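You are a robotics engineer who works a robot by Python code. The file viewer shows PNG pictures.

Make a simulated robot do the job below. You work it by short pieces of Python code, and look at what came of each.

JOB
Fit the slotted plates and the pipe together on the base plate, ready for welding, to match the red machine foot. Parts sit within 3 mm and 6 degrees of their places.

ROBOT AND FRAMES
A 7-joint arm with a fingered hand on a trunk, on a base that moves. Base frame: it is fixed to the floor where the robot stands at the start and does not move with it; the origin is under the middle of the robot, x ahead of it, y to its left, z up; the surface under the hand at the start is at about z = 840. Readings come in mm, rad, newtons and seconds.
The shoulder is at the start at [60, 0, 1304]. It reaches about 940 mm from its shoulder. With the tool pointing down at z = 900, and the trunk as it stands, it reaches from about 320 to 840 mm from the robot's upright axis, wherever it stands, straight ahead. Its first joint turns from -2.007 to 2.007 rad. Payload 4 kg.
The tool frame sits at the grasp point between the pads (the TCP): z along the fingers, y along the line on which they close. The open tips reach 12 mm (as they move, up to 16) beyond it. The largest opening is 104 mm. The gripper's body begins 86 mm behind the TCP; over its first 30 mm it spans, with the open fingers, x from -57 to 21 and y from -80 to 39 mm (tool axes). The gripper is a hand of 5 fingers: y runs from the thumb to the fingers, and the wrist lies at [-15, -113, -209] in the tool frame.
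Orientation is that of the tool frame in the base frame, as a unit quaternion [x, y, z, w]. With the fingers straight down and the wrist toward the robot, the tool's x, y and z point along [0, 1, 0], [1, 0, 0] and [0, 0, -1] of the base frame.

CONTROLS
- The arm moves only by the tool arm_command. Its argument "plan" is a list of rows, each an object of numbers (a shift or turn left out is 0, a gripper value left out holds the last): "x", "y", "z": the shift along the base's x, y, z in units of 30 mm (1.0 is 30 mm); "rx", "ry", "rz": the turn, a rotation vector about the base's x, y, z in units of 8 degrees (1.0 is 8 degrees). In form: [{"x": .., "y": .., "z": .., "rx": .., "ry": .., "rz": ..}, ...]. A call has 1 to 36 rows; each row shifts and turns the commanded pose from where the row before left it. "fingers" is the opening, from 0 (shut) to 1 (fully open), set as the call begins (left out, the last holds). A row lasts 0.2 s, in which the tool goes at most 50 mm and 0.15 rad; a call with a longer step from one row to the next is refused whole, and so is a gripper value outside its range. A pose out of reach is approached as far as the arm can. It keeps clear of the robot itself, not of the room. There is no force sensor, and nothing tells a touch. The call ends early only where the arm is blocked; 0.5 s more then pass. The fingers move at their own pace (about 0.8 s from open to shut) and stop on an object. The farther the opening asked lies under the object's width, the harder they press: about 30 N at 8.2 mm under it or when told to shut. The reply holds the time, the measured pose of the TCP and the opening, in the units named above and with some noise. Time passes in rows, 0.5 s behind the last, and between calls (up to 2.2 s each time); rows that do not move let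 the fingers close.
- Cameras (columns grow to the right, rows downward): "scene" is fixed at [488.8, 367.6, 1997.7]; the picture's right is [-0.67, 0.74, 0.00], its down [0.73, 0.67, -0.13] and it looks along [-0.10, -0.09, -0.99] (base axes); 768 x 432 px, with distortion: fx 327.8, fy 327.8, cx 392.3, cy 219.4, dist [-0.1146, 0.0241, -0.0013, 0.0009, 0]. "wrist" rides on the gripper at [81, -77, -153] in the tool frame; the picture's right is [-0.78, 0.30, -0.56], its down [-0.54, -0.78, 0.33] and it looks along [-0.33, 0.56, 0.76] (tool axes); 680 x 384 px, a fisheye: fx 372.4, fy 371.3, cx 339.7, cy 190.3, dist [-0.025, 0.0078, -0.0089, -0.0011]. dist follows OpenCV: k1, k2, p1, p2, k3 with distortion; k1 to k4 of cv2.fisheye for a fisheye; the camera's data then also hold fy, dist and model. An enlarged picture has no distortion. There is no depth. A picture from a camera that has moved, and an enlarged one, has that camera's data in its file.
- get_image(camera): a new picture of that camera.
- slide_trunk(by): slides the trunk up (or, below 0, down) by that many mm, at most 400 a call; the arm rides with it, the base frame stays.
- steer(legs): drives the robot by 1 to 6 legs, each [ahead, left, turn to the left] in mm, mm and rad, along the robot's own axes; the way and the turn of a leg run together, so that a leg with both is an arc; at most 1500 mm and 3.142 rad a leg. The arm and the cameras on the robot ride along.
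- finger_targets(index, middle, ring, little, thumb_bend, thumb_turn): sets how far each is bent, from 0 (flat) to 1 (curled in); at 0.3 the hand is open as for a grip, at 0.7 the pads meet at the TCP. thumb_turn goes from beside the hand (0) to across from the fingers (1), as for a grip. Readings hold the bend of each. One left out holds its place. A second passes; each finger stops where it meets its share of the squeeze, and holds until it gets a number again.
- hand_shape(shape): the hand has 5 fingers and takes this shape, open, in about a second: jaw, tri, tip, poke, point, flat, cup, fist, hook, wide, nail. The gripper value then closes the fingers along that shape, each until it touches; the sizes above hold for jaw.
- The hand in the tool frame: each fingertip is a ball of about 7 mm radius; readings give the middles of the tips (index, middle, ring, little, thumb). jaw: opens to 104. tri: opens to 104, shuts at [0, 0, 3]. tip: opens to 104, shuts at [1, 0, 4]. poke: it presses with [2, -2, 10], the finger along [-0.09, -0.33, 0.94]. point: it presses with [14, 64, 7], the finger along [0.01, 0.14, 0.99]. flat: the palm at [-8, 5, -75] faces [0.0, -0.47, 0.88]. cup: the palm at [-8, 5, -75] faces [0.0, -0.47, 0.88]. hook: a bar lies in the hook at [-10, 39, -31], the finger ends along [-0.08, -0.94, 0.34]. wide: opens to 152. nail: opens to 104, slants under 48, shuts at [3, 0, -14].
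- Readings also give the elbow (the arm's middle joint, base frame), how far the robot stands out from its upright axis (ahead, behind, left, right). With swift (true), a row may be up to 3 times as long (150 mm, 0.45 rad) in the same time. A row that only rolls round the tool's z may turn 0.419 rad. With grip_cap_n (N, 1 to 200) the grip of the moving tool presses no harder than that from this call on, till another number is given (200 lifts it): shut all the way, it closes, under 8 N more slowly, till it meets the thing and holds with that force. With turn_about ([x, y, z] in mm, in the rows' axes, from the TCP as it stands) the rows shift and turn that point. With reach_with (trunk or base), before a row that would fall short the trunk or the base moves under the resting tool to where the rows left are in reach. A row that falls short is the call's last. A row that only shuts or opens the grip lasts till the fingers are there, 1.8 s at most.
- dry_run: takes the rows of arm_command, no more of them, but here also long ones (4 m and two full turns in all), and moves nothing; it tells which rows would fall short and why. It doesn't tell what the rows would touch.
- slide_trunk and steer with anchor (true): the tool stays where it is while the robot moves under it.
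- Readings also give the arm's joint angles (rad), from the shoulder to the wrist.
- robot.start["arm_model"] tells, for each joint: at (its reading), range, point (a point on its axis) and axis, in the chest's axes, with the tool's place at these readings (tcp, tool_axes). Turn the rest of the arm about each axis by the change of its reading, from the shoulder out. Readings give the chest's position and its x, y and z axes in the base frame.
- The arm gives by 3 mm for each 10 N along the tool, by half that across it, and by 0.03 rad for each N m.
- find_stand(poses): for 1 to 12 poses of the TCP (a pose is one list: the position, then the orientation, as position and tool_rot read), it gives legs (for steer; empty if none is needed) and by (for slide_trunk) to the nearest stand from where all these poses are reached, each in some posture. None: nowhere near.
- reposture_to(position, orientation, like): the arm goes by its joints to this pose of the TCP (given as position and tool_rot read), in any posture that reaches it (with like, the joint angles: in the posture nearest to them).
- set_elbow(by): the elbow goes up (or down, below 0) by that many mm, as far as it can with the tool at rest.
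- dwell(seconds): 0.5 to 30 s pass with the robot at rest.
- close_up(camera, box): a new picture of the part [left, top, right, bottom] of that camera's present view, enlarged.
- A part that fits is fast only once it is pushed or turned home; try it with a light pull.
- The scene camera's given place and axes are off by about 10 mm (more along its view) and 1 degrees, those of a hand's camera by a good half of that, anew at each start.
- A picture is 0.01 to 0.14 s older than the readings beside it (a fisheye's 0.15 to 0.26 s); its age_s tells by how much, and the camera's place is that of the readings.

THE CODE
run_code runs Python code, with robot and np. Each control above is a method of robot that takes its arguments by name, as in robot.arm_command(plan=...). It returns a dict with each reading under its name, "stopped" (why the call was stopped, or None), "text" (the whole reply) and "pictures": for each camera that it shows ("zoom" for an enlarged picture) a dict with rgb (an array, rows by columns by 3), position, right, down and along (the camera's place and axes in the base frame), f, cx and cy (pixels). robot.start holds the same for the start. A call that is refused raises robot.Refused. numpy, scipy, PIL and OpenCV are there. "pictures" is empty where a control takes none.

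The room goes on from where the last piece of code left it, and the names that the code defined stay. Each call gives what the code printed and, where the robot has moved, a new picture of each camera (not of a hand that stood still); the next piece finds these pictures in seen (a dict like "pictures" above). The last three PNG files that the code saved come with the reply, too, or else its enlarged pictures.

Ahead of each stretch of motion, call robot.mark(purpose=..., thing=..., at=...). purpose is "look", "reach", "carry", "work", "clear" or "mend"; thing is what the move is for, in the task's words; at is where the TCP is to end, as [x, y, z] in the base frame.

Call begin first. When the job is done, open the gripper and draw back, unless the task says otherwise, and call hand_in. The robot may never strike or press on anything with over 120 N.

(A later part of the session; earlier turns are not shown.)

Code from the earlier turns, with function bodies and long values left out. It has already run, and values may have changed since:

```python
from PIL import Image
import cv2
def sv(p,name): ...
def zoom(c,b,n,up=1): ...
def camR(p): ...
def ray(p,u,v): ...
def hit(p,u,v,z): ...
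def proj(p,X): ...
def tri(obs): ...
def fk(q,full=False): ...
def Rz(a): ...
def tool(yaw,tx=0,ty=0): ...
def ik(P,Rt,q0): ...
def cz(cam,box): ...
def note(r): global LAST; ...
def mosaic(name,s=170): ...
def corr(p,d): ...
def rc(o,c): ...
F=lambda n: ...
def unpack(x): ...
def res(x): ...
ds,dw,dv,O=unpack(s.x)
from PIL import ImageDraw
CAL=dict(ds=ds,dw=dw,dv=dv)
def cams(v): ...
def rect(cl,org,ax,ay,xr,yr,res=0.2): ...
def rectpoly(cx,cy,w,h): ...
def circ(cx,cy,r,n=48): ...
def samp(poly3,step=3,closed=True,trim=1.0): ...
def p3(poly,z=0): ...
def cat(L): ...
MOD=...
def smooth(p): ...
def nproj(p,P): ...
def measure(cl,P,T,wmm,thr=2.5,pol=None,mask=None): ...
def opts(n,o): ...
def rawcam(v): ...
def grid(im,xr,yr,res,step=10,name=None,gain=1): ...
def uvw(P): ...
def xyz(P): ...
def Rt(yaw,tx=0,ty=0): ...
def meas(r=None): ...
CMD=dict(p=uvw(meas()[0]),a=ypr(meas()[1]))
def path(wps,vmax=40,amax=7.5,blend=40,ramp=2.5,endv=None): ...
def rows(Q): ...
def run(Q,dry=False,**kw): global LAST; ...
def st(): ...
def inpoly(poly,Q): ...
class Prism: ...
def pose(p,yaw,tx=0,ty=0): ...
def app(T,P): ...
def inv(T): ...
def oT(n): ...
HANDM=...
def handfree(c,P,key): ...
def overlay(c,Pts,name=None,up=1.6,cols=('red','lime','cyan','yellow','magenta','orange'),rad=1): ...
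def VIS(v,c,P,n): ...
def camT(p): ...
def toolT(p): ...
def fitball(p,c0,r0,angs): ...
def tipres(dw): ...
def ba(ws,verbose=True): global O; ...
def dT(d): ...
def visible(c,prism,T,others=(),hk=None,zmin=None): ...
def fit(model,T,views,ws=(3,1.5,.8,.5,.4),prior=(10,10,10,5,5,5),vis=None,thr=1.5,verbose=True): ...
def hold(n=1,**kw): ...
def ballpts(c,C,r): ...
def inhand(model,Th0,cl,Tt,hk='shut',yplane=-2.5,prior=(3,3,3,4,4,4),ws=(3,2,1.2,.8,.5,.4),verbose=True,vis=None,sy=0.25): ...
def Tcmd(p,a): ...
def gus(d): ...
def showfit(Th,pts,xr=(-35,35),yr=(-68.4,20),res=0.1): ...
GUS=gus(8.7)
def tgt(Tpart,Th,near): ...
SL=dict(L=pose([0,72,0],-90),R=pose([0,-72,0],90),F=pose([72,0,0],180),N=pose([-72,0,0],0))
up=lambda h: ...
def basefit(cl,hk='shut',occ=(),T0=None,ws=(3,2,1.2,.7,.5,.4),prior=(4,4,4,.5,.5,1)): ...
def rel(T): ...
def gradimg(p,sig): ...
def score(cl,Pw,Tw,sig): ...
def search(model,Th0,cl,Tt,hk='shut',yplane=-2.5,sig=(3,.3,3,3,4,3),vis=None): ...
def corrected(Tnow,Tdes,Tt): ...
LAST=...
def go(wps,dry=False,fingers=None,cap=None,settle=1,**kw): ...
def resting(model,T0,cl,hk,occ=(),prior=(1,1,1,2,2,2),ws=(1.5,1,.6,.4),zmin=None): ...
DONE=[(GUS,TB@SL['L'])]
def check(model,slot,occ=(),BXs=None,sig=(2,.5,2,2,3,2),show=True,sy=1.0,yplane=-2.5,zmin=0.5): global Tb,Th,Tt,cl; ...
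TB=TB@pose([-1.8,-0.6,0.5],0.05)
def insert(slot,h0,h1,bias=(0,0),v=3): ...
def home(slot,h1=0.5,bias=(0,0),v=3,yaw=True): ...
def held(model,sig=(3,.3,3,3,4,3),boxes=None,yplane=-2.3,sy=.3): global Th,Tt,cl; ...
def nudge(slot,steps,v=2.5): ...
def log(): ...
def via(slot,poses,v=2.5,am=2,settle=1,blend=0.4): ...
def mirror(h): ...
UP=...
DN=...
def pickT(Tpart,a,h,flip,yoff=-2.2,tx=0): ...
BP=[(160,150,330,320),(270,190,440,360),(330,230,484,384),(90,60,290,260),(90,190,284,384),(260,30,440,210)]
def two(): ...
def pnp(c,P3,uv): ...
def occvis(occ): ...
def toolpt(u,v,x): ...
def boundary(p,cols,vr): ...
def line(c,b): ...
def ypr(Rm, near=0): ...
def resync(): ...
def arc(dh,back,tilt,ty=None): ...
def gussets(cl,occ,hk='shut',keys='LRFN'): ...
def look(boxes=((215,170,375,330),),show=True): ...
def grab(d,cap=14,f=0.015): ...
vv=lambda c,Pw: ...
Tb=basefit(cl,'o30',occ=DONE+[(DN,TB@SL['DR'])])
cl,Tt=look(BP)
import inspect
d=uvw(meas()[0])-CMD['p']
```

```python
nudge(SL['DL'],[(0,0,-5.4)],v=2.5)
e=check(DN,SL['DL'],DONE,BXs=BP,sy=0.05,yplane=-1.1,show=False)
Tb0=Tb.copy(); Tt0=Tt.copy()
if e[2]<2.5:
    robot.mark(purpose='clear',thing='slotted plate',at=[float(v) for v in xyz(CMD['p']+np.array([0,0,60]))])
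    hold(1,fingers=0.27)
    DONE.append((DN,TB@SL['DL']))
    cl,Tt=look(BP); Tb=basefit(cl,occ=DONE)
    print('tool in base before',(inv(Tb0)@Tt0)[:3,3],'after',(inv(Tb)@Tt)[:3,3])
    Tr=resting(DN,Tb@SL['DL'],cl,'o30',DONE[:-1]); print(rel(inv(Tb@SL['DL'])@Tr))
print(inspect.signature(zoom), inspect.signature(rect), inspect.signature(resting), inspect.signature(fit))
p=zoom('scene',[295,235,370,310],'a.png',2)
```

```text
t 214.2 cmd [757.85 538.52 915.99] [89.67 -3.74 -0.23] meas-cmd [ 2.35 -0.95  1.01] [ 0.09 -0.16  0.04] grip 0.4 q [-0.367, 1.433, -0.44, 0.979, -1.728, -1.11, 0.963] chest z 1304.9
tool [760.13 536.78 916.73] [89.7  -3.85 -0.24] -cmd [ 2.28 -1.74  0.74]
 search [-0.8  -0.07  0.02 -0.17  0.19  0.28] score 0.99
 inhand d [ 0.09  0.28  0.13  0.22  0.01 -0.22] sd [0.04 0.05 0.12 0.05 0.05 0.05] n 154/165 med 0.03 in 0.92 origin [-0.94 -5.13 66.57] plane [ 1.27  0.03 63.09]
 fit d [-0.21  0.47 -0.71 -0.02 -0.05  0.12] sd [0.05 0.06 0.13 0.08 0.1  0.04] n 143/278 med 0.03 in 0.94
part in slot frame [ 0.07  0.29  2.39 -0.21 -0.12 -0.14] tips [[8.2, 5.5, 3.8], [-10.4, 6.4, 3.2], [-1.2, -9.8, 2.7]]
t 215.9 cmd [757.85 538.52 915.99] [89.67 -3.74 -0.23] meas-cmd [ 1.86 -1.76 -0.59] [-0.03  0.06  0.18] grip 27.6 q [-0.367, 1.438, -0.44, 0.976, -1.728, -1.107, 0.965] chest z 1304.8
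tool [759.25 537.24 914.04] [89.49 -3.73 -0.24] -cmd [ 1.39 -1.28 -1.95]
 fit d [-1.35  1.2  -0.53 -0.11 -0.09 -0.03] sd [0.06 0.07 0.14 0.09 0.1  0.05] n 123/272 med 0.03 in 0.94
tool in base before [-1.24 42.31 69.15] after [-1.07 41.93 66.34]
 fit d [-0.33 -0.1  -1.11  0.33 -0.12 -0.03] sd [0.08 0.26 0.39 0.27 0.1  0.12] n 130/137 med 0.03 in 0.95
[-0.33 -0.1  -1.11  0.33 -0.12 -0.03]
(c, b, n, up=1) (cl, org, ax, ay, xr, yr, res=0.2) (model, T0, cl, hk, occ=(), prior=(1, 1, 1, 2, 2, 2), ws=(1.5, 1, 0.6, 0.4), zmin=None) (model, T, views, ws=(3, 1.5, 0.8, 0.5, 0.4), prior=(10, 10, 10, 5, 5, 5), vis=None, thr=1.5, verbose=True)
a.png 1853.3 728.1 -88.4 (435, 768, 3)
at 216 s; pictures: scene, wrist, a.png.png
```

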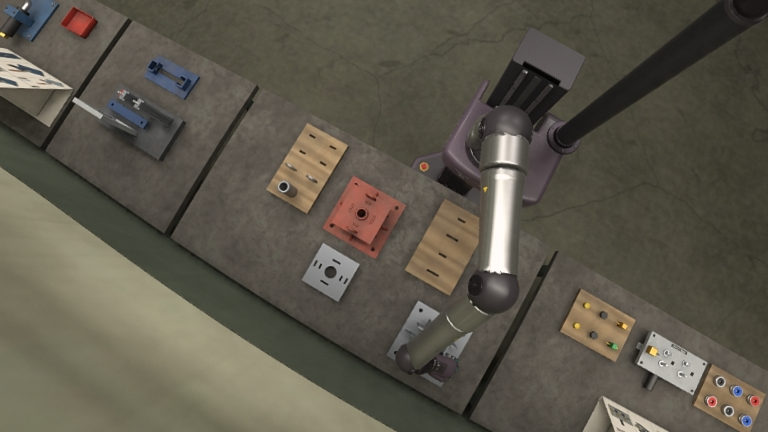

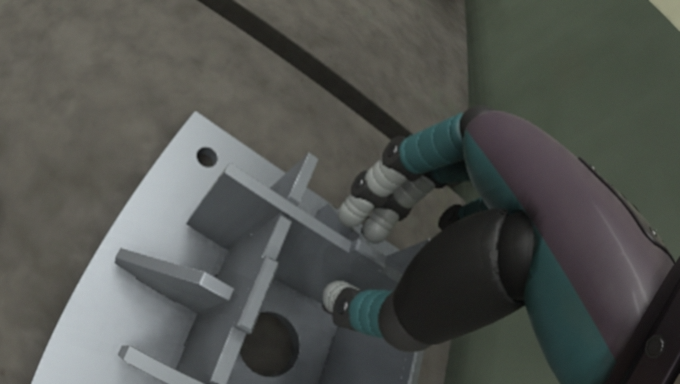

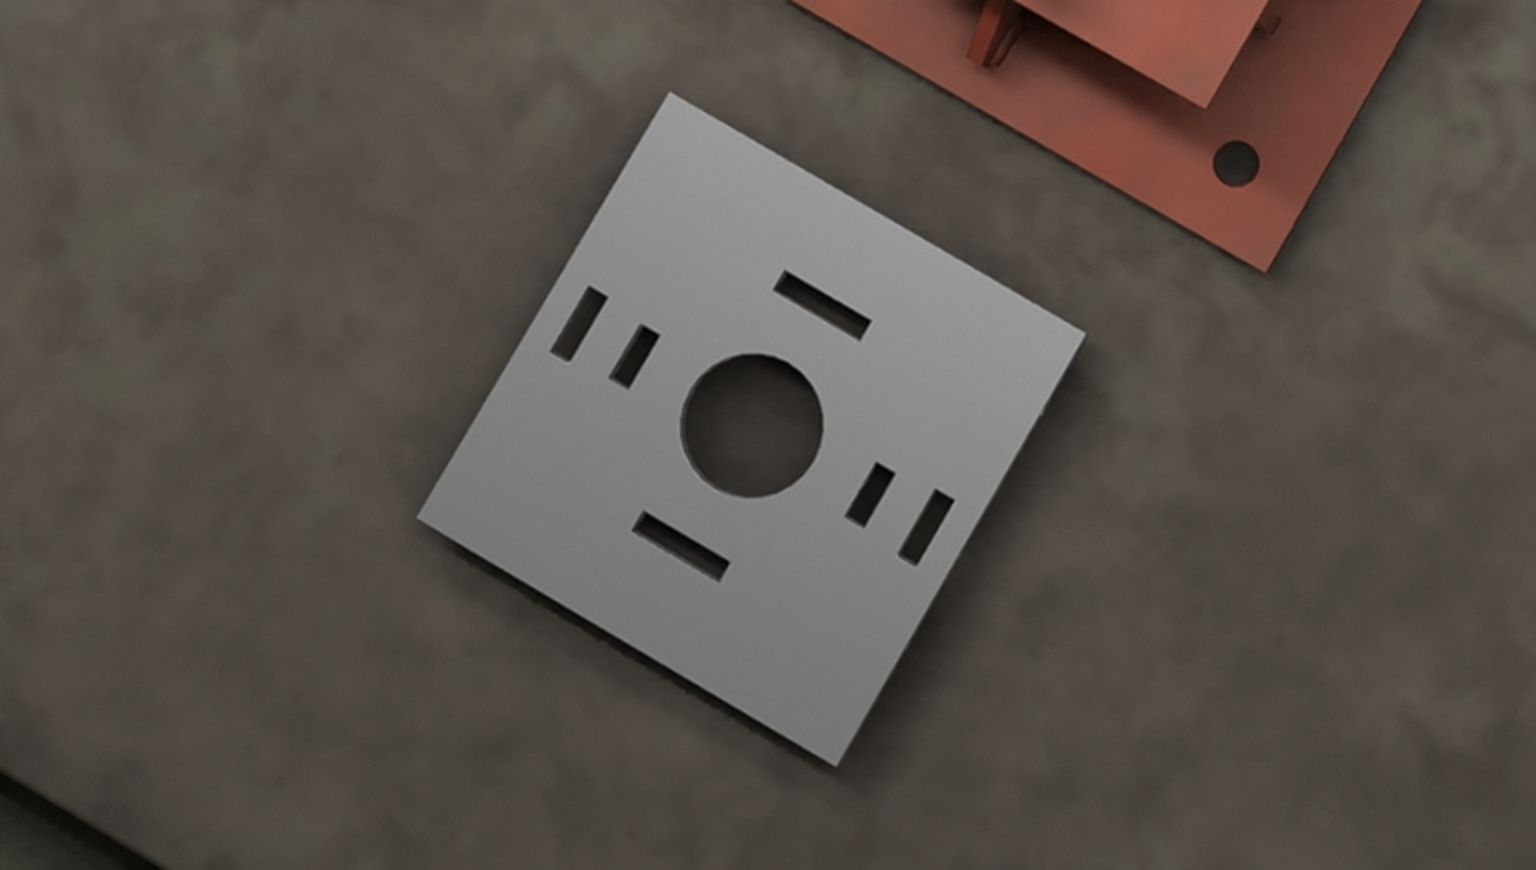

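```python
pts=app(Tb@SL['DL'],DN.pts if hasattr(DN,'pts') else DN.model[0]) if False else None
print([k for k in vars(DN)])
Image.fromarray(np.hstack([np.array(Image.fromarray(c['rgb']).resize((int(c['rgb'].shape[1]*1.1),int(c['rgb'].shape[0]*1.1)))) for c in cl[:2]])).save('a.png')
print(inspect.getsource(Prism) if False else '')
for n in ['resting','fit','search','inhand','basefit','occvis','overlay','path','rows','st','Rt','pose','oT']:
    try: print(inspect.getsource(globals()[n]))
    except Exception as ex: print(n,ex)
```

```text
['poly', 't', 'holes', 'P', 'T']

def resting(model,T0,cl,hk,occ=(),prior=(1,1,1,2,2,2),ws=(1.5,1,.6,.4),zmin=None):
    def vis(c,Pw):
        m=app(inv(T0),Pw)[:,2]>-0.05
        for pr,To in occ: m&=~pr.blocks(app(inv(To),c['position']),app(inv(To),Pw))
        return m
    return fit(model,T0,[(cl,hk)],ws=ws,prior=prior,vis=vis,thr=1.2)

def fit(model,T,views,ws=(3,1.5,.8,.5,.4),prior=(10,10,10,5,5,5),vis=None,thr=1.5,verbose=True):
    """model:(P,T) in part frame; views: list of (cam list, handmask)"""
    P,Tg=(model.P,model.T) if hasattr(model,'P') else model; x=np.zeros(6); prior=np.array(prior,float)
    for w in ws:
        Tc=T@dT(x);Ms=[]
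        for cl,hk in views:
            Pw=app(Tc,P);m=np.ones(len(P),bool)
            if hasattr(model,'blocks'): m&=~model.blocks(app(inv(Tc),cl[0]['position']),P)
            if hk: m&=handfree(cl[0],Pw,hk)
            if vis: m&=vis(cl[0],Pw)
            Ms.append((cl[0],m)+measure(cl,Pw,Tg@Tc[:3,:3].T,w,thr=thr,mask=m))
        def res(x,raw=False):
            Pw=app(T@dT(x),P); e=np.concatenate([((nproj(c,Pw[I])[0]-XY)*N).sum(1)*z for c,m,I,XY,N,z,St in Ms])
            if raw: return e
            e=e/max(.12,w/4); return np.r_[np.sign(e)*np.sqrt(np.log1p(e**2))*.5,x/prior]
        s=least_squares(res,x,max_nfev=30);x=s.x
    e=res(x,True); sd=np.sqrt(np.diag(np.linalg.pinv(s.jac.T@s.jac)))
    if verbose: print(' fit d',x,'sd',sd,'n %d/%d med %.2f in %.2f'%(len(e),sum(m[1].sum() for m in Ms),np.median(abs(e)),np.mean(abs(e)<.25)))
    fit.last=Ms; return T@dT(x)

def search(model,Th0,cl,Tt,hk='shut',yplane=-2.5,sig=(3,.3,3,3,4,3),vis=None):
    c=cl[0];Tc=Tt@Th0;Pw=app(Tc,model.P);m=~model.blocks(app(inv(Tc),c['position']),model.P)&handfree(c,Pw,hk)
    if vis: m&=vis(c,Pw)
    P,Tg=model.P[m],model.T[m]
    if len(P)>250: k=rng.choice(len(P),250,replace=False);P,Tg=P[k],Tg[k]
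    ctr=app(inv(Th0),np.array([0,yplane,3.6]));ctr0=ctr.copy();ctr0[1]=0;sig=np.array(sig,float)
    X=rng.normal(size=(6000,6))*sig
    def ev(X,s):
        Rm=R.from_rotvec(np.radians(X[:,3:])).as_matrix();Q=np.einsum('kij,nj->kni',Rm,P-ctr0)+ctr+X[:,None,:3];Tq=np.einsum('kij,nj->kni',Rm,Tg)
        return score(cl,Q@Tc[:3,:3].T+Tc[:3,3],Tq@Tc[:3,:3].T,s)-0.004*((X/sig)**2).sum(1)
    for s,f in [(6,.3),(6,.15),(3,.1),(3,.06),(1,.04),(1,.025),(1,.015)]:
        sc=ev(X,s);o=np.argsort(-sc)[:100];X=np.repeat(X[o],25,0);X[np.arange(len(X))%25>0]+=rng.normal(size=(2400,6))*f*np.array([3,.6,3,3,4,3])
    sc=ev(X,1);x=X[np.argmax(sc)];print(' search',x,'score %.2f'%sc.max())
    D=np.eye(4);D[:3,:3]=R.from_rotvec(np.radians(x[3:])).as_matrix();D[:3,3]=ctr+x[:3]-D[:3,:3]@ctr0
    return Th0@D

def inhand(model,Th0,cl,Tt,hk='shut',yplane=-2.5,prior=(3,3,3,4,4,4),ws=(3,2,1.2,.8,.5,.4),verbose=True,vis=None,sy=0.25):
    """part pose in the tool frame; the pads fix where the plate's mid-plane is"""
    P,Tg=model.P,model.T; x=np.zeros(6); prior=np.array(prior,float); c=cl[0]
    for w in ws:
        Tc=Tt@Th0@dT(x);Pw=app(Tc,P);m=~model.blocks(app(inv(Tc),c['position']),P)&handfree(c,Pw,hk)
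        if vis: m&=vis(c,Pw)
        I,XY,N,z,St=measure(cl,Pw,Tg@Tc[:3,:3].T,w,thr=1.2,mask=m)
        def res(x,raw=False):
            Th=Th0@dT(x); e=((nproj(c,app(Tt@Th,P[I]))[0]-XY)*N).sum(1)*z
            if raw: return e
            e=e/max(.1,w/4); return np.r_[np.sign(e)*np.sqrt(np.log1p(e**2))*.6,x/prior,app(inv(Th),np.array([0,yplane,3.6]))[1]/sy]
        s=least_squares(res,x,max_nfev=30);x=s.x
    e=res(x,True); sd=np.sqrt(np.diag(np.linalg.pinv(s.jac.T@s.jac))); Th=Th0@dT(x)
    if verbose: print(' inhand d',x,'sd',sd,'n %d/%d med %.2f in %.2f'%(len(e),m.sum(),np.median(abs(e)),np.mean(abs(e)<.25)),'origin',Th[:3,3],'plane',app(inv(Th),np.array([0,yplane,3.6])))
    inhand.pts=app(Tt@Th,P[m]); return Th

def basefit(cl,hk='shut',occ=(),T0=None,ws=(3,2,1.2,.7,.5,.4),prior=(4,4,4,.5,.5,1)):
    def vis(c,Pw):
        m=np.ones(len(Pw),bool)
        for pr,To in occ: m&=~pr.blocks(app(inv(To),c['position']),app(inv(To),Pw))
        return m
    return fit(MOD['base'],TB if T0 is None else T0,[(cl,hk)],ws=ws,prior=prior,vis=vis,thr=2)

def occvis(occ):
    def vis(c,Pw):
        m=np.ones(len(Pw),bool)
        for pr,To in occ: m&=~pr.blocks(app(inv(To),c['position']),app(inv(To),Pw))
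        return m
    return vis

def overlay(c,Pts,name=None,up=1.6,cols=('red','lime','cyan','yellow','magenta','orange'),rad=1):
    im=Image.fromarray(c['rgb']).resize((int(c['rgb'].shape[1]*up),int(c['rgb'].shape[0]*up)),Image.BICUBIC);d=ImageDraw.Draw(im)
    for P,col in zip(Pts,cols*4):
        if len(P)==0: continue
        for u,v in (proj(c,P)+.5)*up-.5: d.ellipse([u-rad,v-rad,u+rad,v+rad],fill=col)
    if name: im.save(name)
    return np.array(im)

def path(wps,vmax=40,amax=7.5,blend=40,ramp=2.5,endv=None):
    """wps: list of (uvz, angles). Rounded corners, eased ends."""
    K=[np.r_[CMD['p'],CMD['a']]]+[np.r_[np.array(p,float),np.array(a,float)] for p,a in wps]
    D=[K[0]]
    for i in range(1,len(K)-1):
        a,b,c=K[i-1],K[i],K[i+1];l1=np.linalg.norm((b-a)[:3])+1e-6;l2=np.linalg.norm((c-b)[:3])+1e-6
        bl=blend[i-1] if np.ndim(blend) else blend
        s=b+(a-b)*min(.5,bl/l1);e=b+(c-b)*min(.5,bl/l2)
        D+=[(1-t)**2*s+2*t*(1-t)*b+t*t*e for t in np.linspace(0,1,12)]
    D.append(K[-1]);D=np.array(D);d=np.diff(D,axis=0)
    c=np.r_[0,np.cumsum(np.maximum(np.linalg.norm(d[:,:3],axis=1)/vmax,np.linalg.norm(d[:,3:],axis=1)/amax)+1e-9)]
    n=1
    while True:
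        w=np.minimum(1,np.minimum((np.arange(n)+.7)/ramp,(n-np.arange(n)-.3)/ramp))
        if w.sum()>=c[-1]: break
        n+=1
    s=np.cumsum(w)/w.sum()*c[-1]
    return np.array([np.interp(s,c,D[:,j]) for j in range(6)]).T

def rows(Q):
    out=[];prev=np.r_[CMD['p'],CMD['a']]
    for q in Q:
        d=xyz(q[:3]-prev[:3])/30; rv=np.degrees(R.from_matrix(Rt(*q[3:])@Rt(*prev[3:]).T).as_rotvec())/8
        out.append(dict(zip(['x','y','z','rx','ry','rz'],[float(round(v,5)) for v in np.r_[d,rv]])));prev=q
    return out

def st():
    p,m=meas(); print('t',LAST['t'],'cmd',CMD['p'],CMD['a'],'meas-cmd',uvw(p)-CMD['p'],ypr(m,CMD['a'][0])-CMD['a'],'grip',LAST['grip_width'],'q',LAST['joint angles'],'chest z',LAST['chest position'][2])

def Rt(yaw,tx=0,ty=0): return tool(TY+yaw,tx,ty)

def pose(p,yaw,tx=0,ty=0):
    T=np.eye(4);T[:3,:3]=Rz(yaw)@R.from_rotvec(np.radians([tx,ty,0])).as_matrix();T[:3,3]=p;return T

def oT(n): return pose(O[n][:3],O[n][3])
at 216 s; pictures: a.png
```

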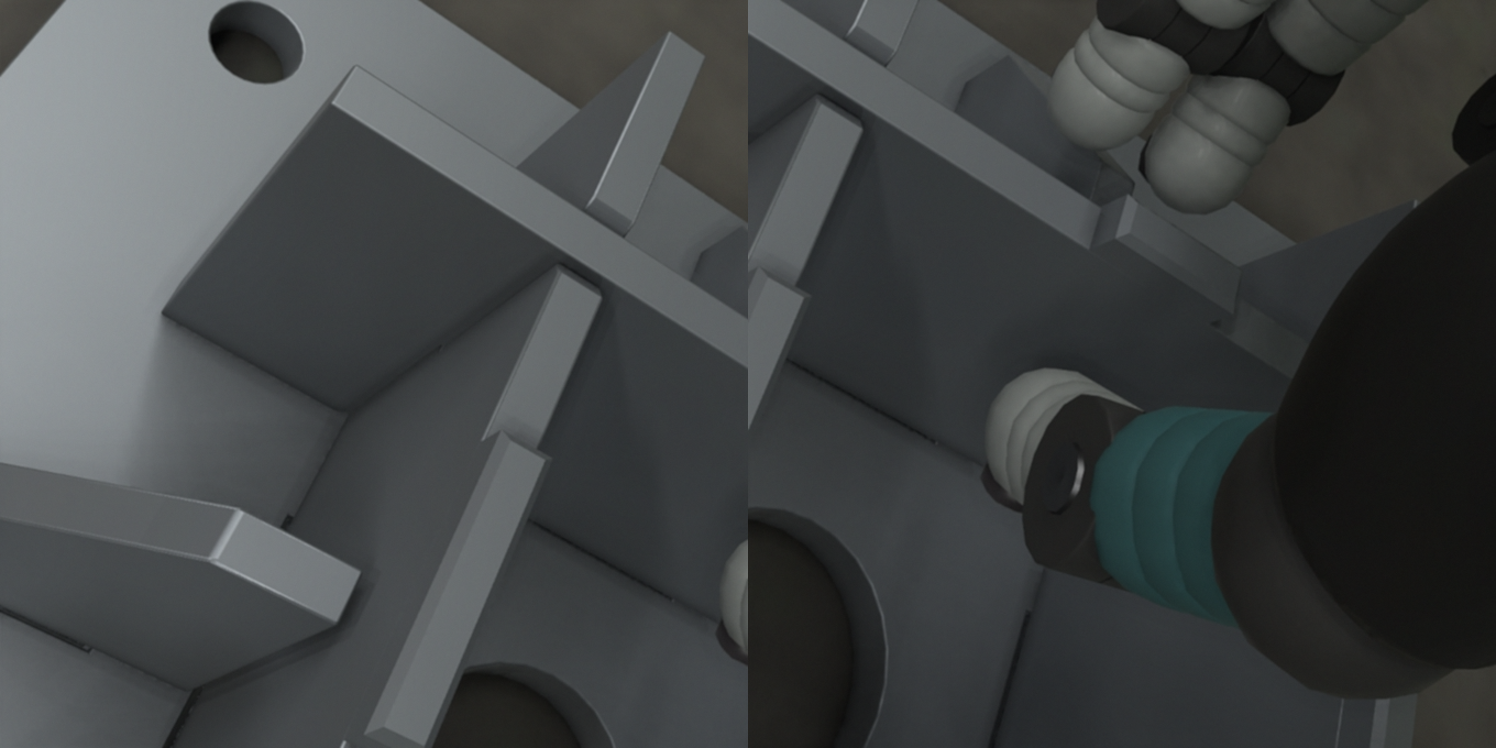

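```python
print(SL.keys()); 
for i,(m,T) in enumerate(DONE):
    S=inv(TB)@T; print(i,rel(S))
for k,m in (('UN',UP),('UF',UP),('DL',DN)):
    occ=[(mm,Tb@inv(TB)@T) for mm,T in DONE if np.abs(inv(TB)@T-SL[k]).max()>3]
    Tr=resting(m,Tb@SL[k],cl,'o30',occ,prior=(1,.4,2,1,1,1)); print(k,rel(inv(Tb@SL[k])@Tr))
print(LAST['fingertips'],LAST['bend'])
z=cz('wrist',(300,190,560,370)); zc=corr(z,CAL['dw']); Tt_=toolT(z)
def toolrect(c,Tt_,x0,yr=(-110,100),zr=(-120,20),res=.2):
    ys=np.arange(yr[0],yr[1],res); zs=np.arange(zr[0],zr[1],res); Y,Z=np.meshgrid(ys,zs)
    P=app(Tt_,np.c_[np.full(Y.size,x0),Y.ravel(),Z.ravel()]); uv=proj(c,P).astype(np.float32)
    im=cv2.remap(c['rgb'],uv[:,0].reshape(Y.shape),uv[:,1].reshape(Y.shape),cv2.INTER_LINEAR)
    im=Image.fromarray(np.clip(im*1.5,0,255).astype('uint8')); d=ImageDraw.Draw(im)
    for y in range(int(np.ceil(yr[0]/10)*10),yr[1],10):
        for zz in range(int(np.ceil(zr[0]/10)*10),zr[1],10):
            u,v=(y-yr[0])/res,(zz-zr[0])/res; d.ellipse([u-1.5,v-1.5,u+1.5,v+1.5],fill='red' if y and zz else 'yellow')
    return im
toolrect(zc,Tt_,0,yr=(-80,40),zr=(-90,30),res=.15).save('a.png')
```

```text
dict_keys(['L', 'R', 'F', 'N', 'UN', 'UF', 'DR', 'DL'])
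0 [  1.86  72.6   -0.5   -0.    -0.   -90.05]
1 [  0. -72.   0.   0.   0.  90.]
2 [ 72.   0.   0.   0.   0. 180.]
3 [-72.   0.   0.   0.   0.  -0.]
4 [ 42.   0.   0.   0.   0. -90.]
5 [-42.   0.   0.   0.   0.  90.]
6 [  0. -42.   0.   0.   0. 180.]
7 [  0.  42.   0.   0.   0. 180.]
 fit d [ 0.02 -0.3  -0.58  0.11 -0.28  0.26] sd [0.15 0.2  0.23 0.18 0.15 0.06] n 141/206 med 0.07 in 0.87
UN [ 0.02 -0.3  -0.58  0.11 -0.28  0.26]
numpy/_core/fromnumeric.py:3860: RuntimeWarning: Mean of empty slice.
  return _methods._mean(a, axis=axis, dtype=dtype,
numpy/_core/_methods.py:144: RuntimeWarning: invalid value encountered in scalar divide
  ret = ret.dtype.type(ret / rcount)
 fit d [0. 0. 0. 0. 0. 0.] sd [1.  0.4 2.  1.  1.  1. ] n 0/146 med nan in nan
UF [ 0.  0. -0.  0.  0.  0.]
 fit d [-0.32 -0.06 -1.42  0.52 -0.16 -0.01] sd [0.08 0.26 0.42 0.31 0.1  0.11] n 129/136 med 0.03 in 0.98
DL [-0.32 -0.06 -1.42  0.52 -0.16 -0.01]
[[7.4, 21.9, 4.3], [-9.1, 21.3, 4.3], [-24.8, -6.5, -55.8], [-36.9, -8.1, -62.6], [-0.2, -22.2, 2.7]] [0.59, 0.59, 0.95, 0.97, 0.6, 1.0]
at 216 s; pictures: a.png
```

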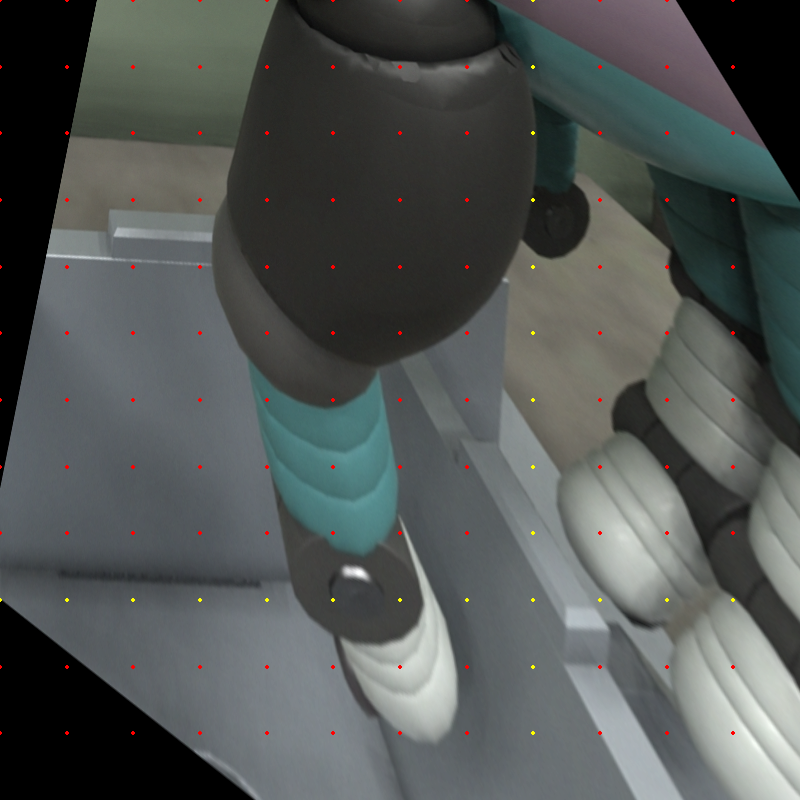

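```python
print(O['top'],MOD['top'][0].min(0),MOD['top'][0].max(0),len(MOD['top'][0]))
print(np.round(np.array(UP.poly),1).tolist()); print(np.round(np.array(DN.poly),1).tolist()); print(np.round(np.array(GUS.poly),1).tolist())
def topgrip(tilt=-8.8,p=(48.2,0,-2.2)):
    G=np.eye(4); G[:3,:3]=tool(0,tilt,0); G[:3,3]=p; return inv(G)
ThT=topgrip()
pg,ag=tgt(oT('top'),ThT,0); print(pg,ag)
pp,ap=tgt(TB@up(76),ThT,0); print(pp,ap)
off=np.array([2.5,-1.5,0])
p0=CMD['p'].copy()
W=[(p0+[0,0,50],CMD['a']),(np.array([pg[0],pg[1]+170,p0[2]+50])-off,[25,-7,0]),(pg-off+[0,0,32],ag)]
go(W,dry=True,blend=[22,80])
```

```text
[682.83 228.53 859.97  12.54 149.   149.  ] [-75. -75.   0.] [75. 75.  0.] 320
[[22.0, -8.7], [22.0, 0.0], [75.0, 0.0], [75.0, 70.0], [47.2, 70.0], [45.6, 68.0], [45.6, 35.0], [38.4, 35.0], [38.4, 68.0], [36.8, 70.0], [15.0, 70.0], [15.0, 75.0], [-15.0, 75.0], [-15.0, 70.0], [-36.8, 70.0], [-38.4, 68.0], [-38.4, 35.0], [-45.6, 35.0], [-45.6, 68.0], [-47.2, 70.0], [-75.0, 70.0], [-75.0, 0.0], [-22.0, 0.0], [-22.0, -8.7]]
[[14.0, -8.7], [14.0, 0.0], [36.8, 0.0], [38.4, 2.0], [38.4, 35.0], [45.6, 35.0], [45.6, 2.0], [47.2, 0.0], [75.0, 0.0], [75.0, 70.0], [9.0, 70.0], [9.0, 75.0], [-9.0, 75.0], [-9.0, 70.0], [-75.0, 70.0], [-75.0, 0.0], [-47.2, 0.0], [-45.6, 2.0], [-45.6, 35.0], [-38.4, 35.0], [-38.4, 2.0], [-36.8, 0.0], [-14.0, 0.0], [-14.0, -8.7]]
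[[-26.0, 0.0], [-12.0, 0.0], [-12.0, -8.7], [12.0, -8.7], [12.0, 0.0], [26.0, 0.0], [26.0, 56.0], [12.0, 56.0], [-26.0, 14.0]]
[764.64  71.89 857.77] [-0.22 -8.8   0.  ]
[809.17 493.1  922.11] [-1.  -8.8 -0. ]
18 every row is in reach
fingertips at the last pose, as now bent (base frame): [[748.0, 251.0, 889.0], [752.0, 234.0, 889.0], [719.0, 211.0, 944.0], [720.0, 200.0, 950.0], [708.0, 234.0, 883.0]]
at 216 s; pictures: scene, wrist
```

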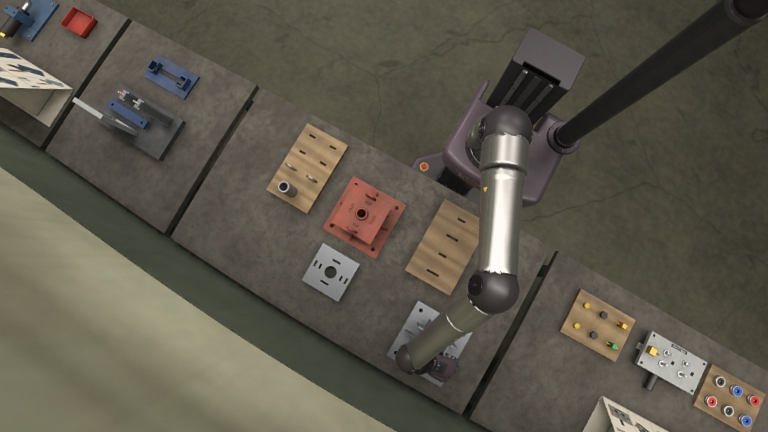

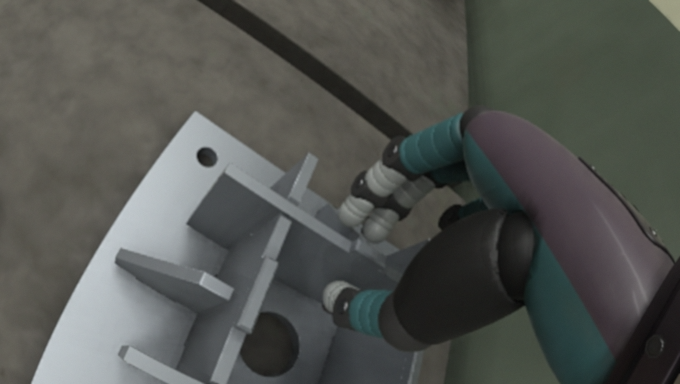

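```python
robot.mark(purpose='reach',thing='slotted top plate',at=[float(v) for v in xyz(pg)])
go(W,fingers=0.66,blend=[22,80])
print(LAST['fingertips'],LAST['bend'])
BT=((60,150,300,384),(230,170,440,384),(180,60,400,260))
cl,Tt=look(BT)
full=corr(seen['wrist'],CAL['dw']) if False else None
Image.fromarray(np.hstack([overlay(c,[app(oT('top'),MOD['top'][0])],up=0.9) for c in cl[:2]])).save('a.png')
```

```text
t 220.8 cmd [762.14  73.39 889.77] [-0.22 -8.8   0.  ] meas-cmd [ 2.37 -1.26 -1.57] [0.16 0.22 0.11] grip 68.7 q [0.22, 1.405, -0.492, 1.325, -0.913, -0.717, 0.942] chest z 1303.8
[[8.8, 40.3, 3.6], [-8.8, 40.2, 4.1], [-24.7, -6.8, -55.6], [-36.9, -8.1, -62.6], [0.4, -42.2, 3.0]] [0.44, 0.44, 0.95, 0.96, 0.43, 0.99]
tool [764.44  71.79 887.68] [-0.09 -8.52  0.04] -cmd [ 2.3  -1.59 -2.09]
at 221 s; pictures: scene, wrist, a.png
```

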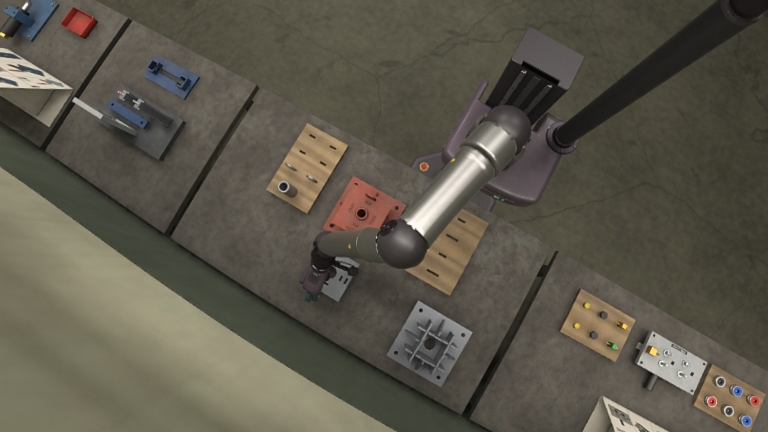

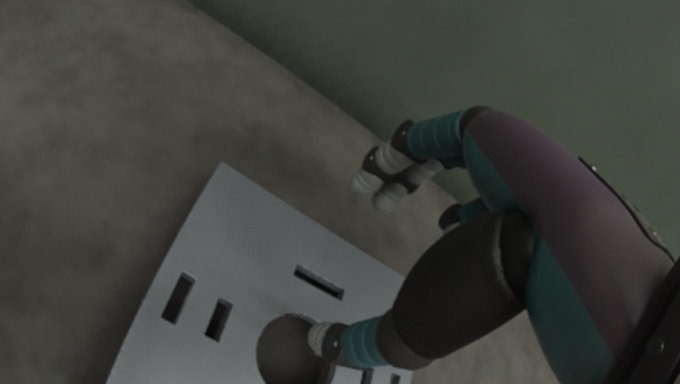

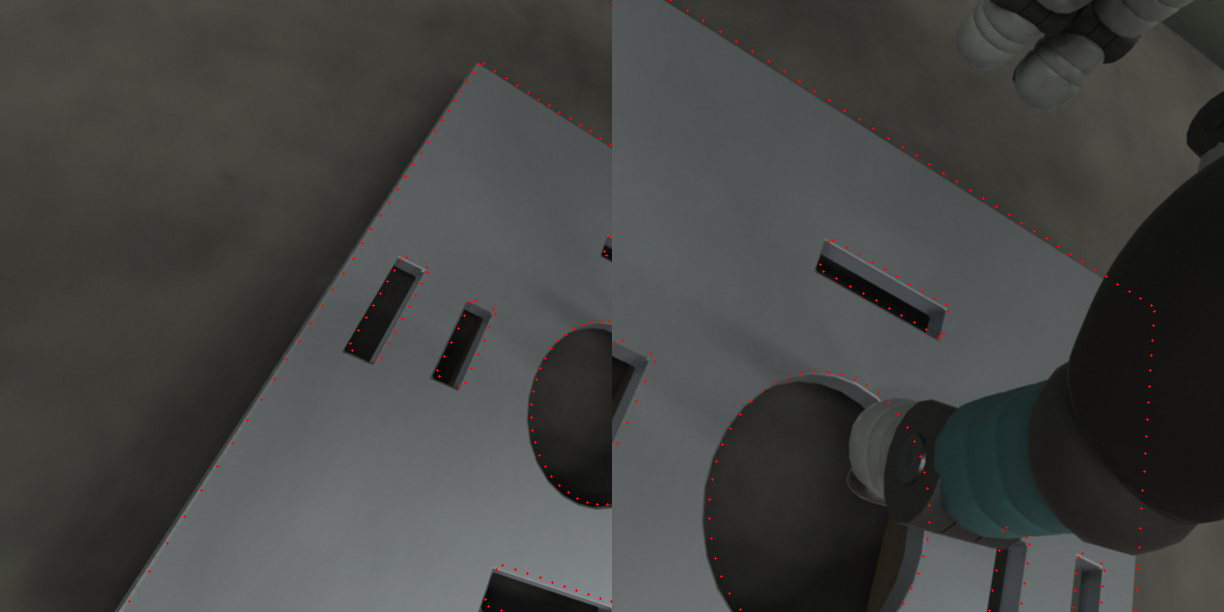

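```python
class Flat:
    """flat plate: origin at the centre of the top face"""
    def __init__(s,poly,holes,t=6,step=2.5):
        s.pr=Prism(poly,t,holes,step); s.M=np.array([[1,0,0,0],[0,0,1,0],[0,-1,0,-t/2],[0,0,0,1.]])
        s.P=app(s.M,s.pr.P); s.T=s.pr.T@s.M[:3,:3].T; s.Mi=inv(s.M)
    def blocks(s,C,P): return s.pr.blocks(app(s.Mi,C),app(s.Mi,P))
holes=[circ(0,0,22,32)]+[rectpoly(sx*42,0,7.2,31.2) for sx in(1,-1)]+[rectpoly(0,sy*42,19.2,7.2) for sy in(1,-1)]+[rectpoly(0,sy*62,23.2,7.2) for sy in(1,-1)]
TOP=Flat(rectpoly(0,0,150,150),holes,step=2.0)
print(TOP.P.min(0),TOP.P.max(0),len(TOP.P),HANDM['thumb'])
HANDM['top']=np.array([[345,175],[370,140],[405,112],[480,98],[680,200],[680,384],[440,384],[425,372],[355,372],[325,366],[302,352],[302,320],[325,314],[380,310],[398,275],[425,240],[425,215],[370,218],[345,195]],float)
Ttop=fit(TOP,oT('top'),[(cl,'top')],ws=(2,1.2,.7,.5,.4),prior=(4,4,4,1,1,2))
print(uvw(Ttop[:3,3]),rel(inv(oT('top'))@Ttop))
print('tool in plate',rel(inv(Ttop)@Tt@ThT), 'tips in plate',app(inv(Ttop)@Tt,np.array(LAST['fingertips'])[[0,1,4]]))
Image.fromarray(np.hstack([overlay(c,[app(Ttop,TOP.P)[fit.last[0][1]]],up=1.1) for c in cl[:2]])).save('a.png')
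z=zoom('scene',[385,298,478,390],'b',2)
```

```text
[-75. -75.  -6.] [75. 75.  0.] 1164 [(425, 200), (470, 160), (470, 100), (680, 100), (680, 384), (560, 384), (520, 305), (450, 325), (410, 337), (378, 312), (338, 297), (327, 285), (327, 265), (338, 256), (362, 260), (395, 264), (403, 255), (412, 235)]
 fit d [-0.82  0.71 -0.21 -0.11  0.02  0.  ] sd [0.04 0.03 0.09 0.07 0.08 0.03] n 447/669 med 0.09 in 0.97
[715.62  72.78 859.76] [-0.82  0.71 -0.21 -0.11  0.02  0.  ]
tool in plate [ 0.63 -0.97 30.35  0.15  0.26  0.13] tips in plate [[89.19  8.02 30.38]
 [89.2  -9.57 29.82]
 [ 7.53 -0.53 18.7 ]]
b 1444.9 204.3 -349.1 (435, 768, 3)
at 221 s; pictures: a.png, b.png
```

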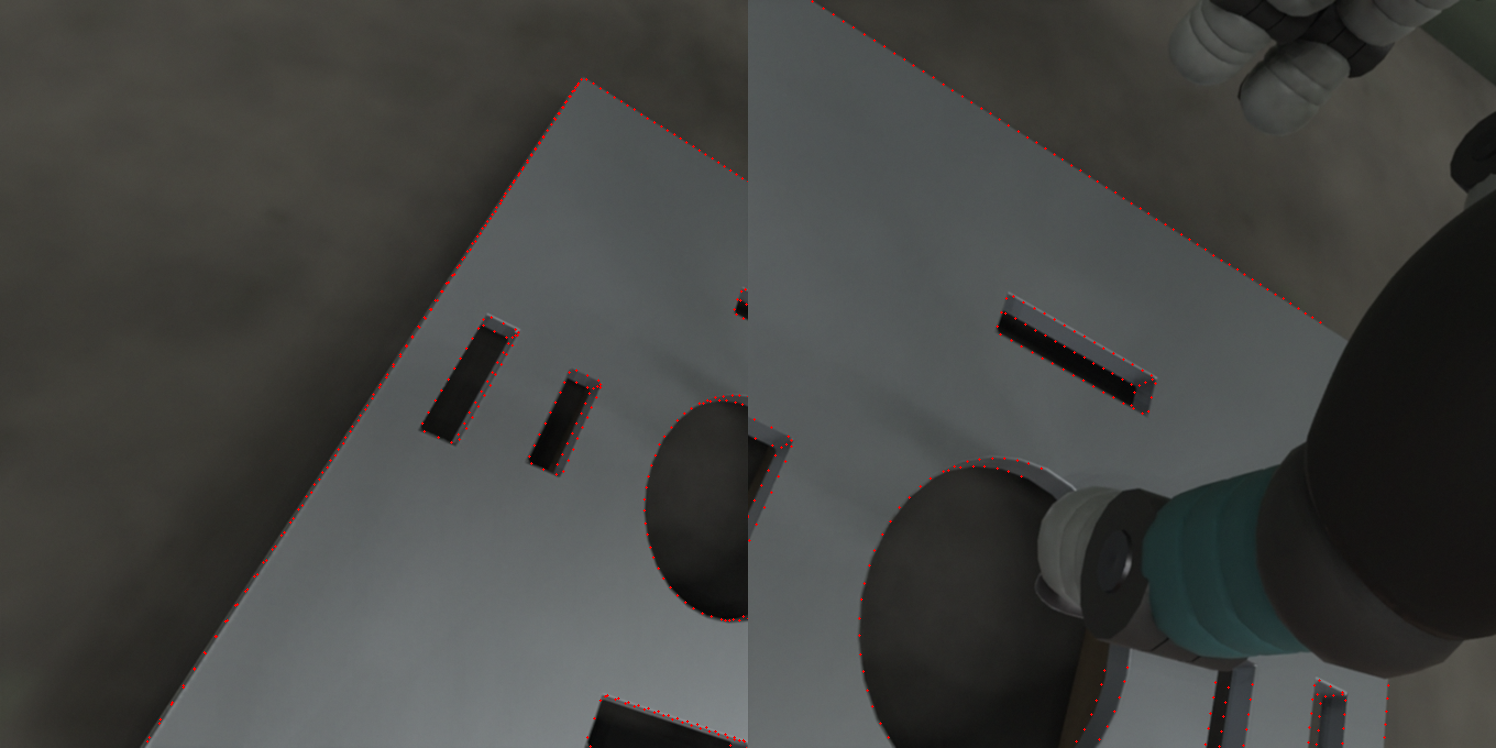

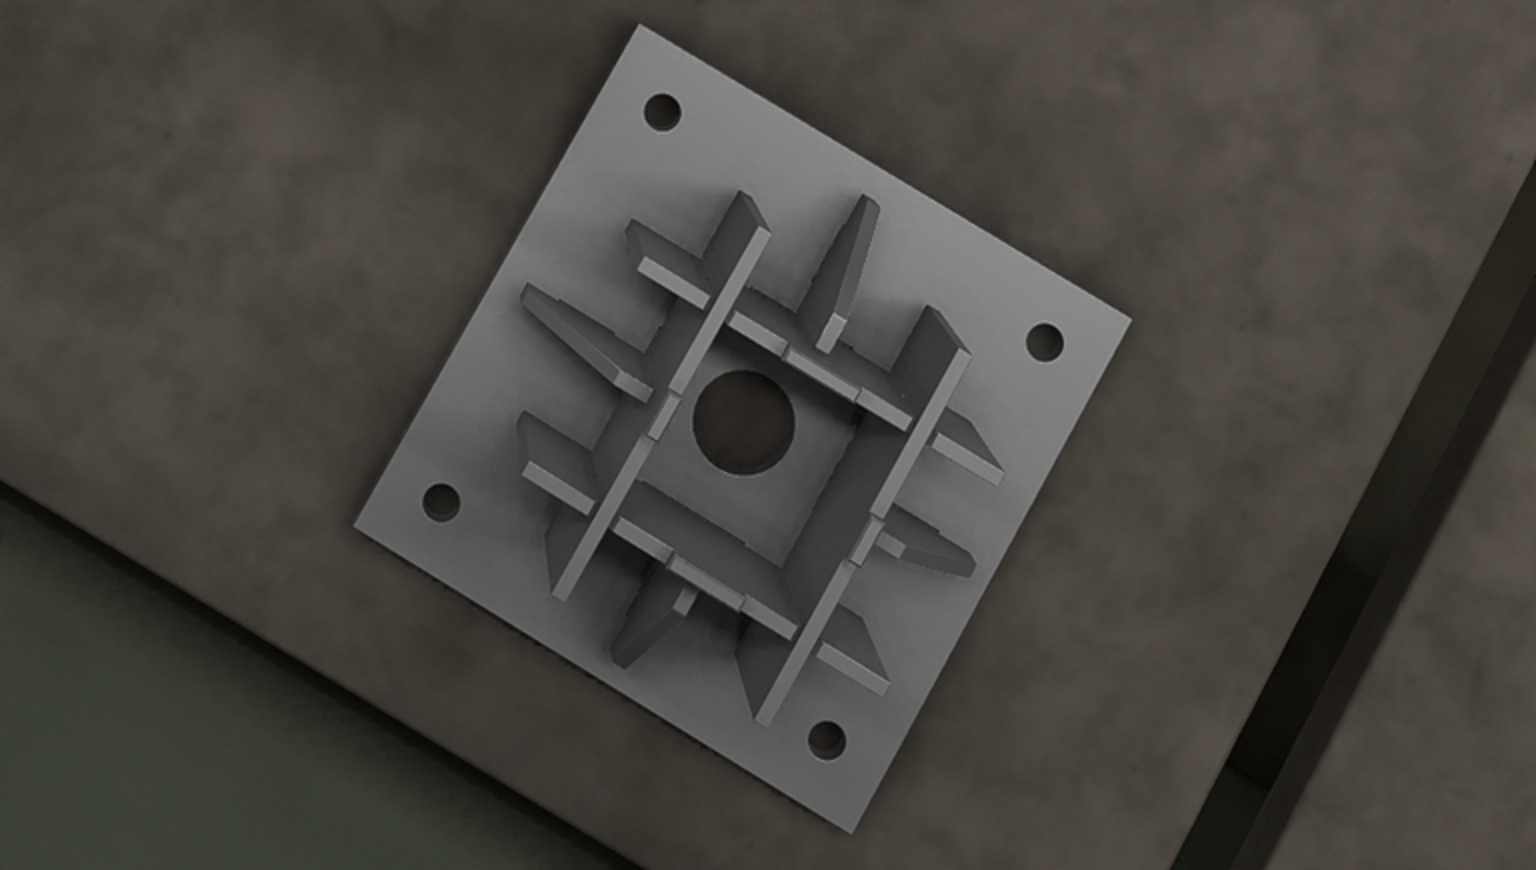

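```python
p,a=corrected(Tt@ThT,Ttop@pose([0,-0.2,0.4],0),Tt); print(p-CMD['p'],a)
go([(p+[0,0,14],a),(p,a)],vmax=8,ramp=1.5,blend=4)
cl,Tt=look(BT)
Ttop2=fit(TOP,Ttop,[(cl,'top')],ws=(2,1.2,.7,.5,.4),prior=(4,4,4,1,1,2))
print('tool in plate',rel(inv(Ttop2)@Tt@ThT), 'tips in plate',app(inv(Ttop2)@Tt,np.array(LAST['fingertips'])[[0,1,4]]))
Image.fromarray(np.hstack([overlay(c,[app(Ttop2,TOP.P)[fit.last[0][1]]],up=1.1) for c in cl[1:3]])).save('a.png')
```

```text
[ -0.63   0.6  -29.73] [-0.34 -9.06 -0.16]
t 222.6 cmd [761.51  73.99 860.03] [-0.34 -9.06 -0.16] meas-cmd [ 1.47 -1.82 -0.23] [-0.21 -0.07  0.16] grip 68.7 q [0.232, 1.477, -0.476, 1.279, -0.841, -0.717, 0.887] chest z 1303.8
tool [763.09  72.5  859.3 ] [-0.64 -9.19 -0.14] -cmd [ 1.58 -1.49 -0.73]
 fit d [-0.14 -0.11  1.73  0.21  0.26 -0.01] sd [0.05 0.03 0.09 0.07 0.07 0.04] n 382/617 med 0.07 in 0.80
tool in plate [-0.6   0.38 -0.32 -0.24 -0.67 -0.43] tips in plate [[ 88.03   8.52   1.08]
 [ 87.88  -9.08   0.65]
 [  6.49   0.68 -11.86]]
at 223 s; pictures: scene, wrist, a.png
```

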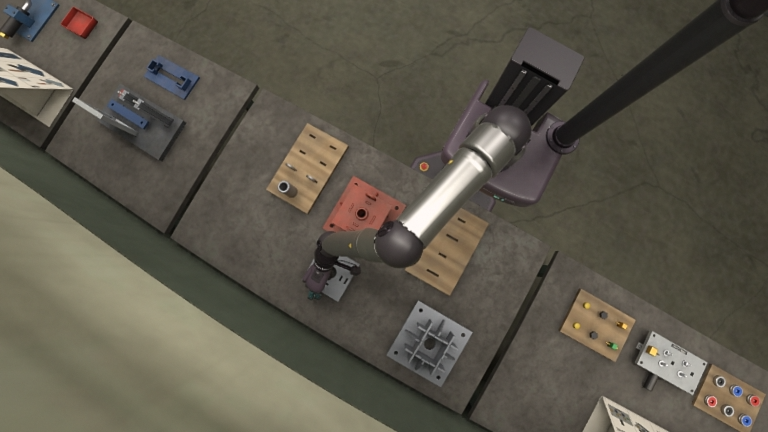

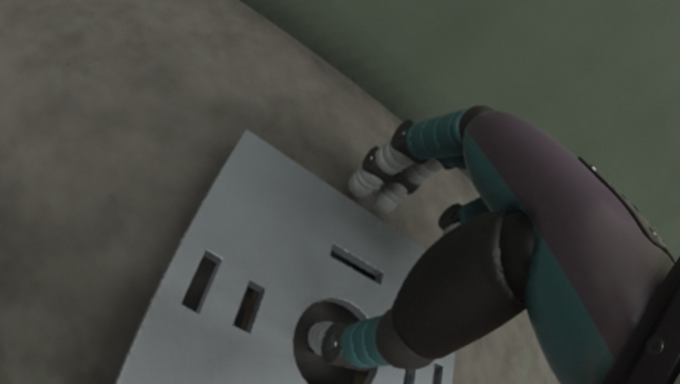

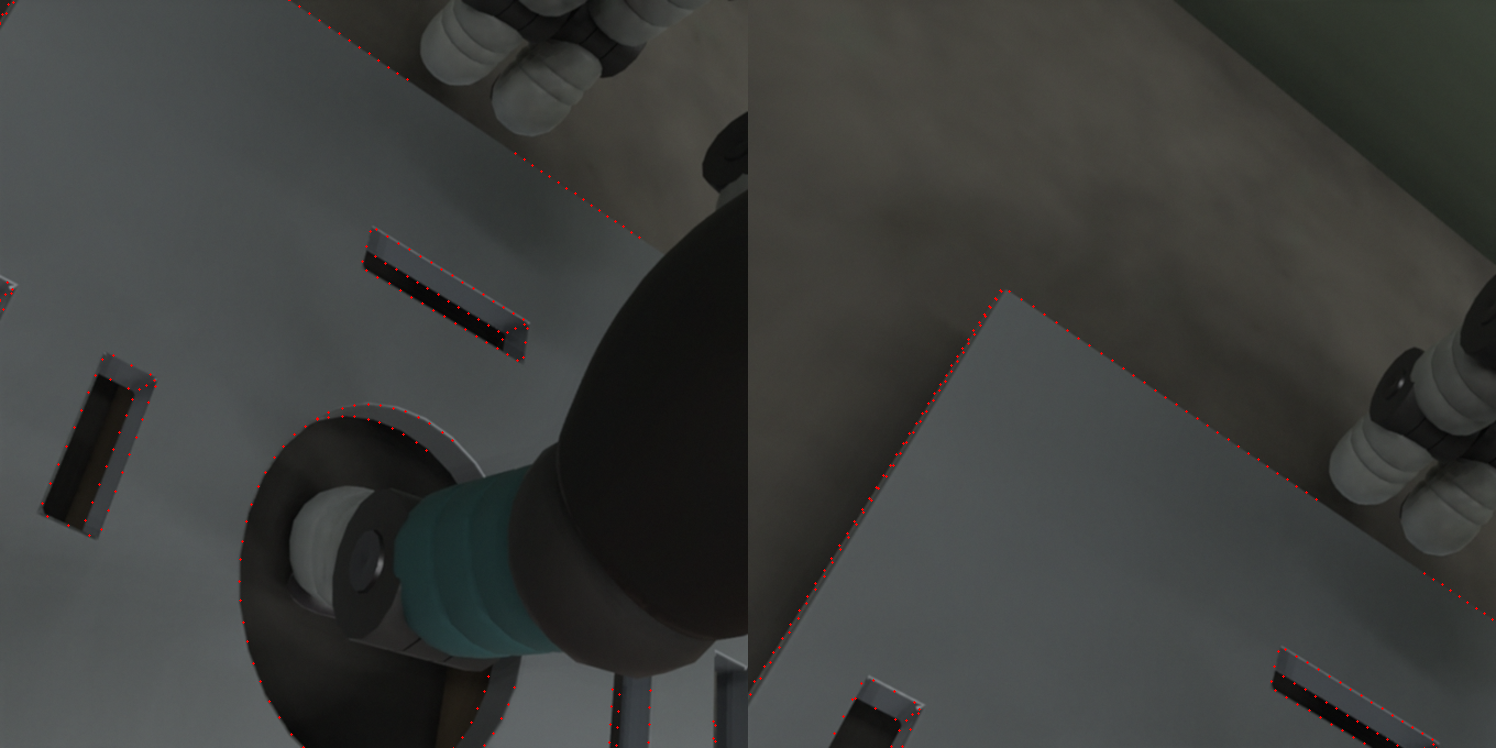

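```python
grab((1.6,-0.3,-0.8),cap=16,f=0.38)
HANDM['topc']=np.array([[342,190],[365,150],[405,115],[480,98],[680,200],[680,384],[440,384],[425,366],[355,358],[325,352],[305,338],[305,305],[328,298],[380,295],[398,268],[425,238],[425,220],[370,230],[345,210]],float)
cl,Tt=look(BT)
Ttop3=fit(TOP,Ttop2,[(cl,'topc')],ws=(2,1.2,.7,.5,.4,.3),prior=(4,4,4,1,1,2))
Th=inv(Tt)@Ttop3
print('tool in plate',rel(inv(Ttop3)@Tt@ThT), 'tips in plate',app(inv(Ttop3)@Tt,np.array(LAST['fingertips'])[[0,1,4]]))
Image.fromarray(np.hstack([overlay(c,[app(Ttop3,TOP.P)[fit.last[0][1]]],up=1.1) for c in cl[1:3]])).save('a.png')
```

```text
t 224.0 cmd [763.11  73.69 859.23] [-0.34 -9.06 -0.16] meas-cmd [ 1.5  -1.58 -0.33] [ 0.04 -0.4   0.1 ] grip 45.2 q [0.234, 1.48, -0.475, 1.272, -0.84, -0.717, 0.885] chest z 1303.8
t 224.3 cmd [763.11  73.69 859.23] [-0.34 -9.06 -0.16] meas-cmd [ 1.5  -1.58 -0.33] [ 0.04 -0.4   0.1 ] grip 44.6 q [0.234, 1.48, -0.475, 1.272, -0.838, -0.717, 0.883] chest z 1303.8
[[8.7, 28.4, 3.5], [-8.9, 28.7, 4.3], [-25.2, -5.7, -63.9], [-35.7, -7.3, -68.8], [-0.8, -32.1, 3.3]] [0.53, 0.53, 1.0, 1.0, 0.54, 1.0]
tool [765.57  70.41 858.57] [-0.53 -9.52 -0.14] -cmd [ 2.46 -3.28 -0.67]
 fit d [ 0.33 -1.09 -0.26  0.01 -0.03  0.05] sd [0.06 0.03 0.08 0.07 0.07 0.04] n 355/612 med 0.07 in 0.84
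tool in plate [ 1.55 -0.71 -1.06 -0.25 -0.96 -0.36] tips in plate [[ 78.42   7.5   -1.12]
 [ 78.74 -10.11  -1.78]
 [ 18.7   -1.66 -11.14]]
at 224 s; pictures: scene, wrist, a.png
```

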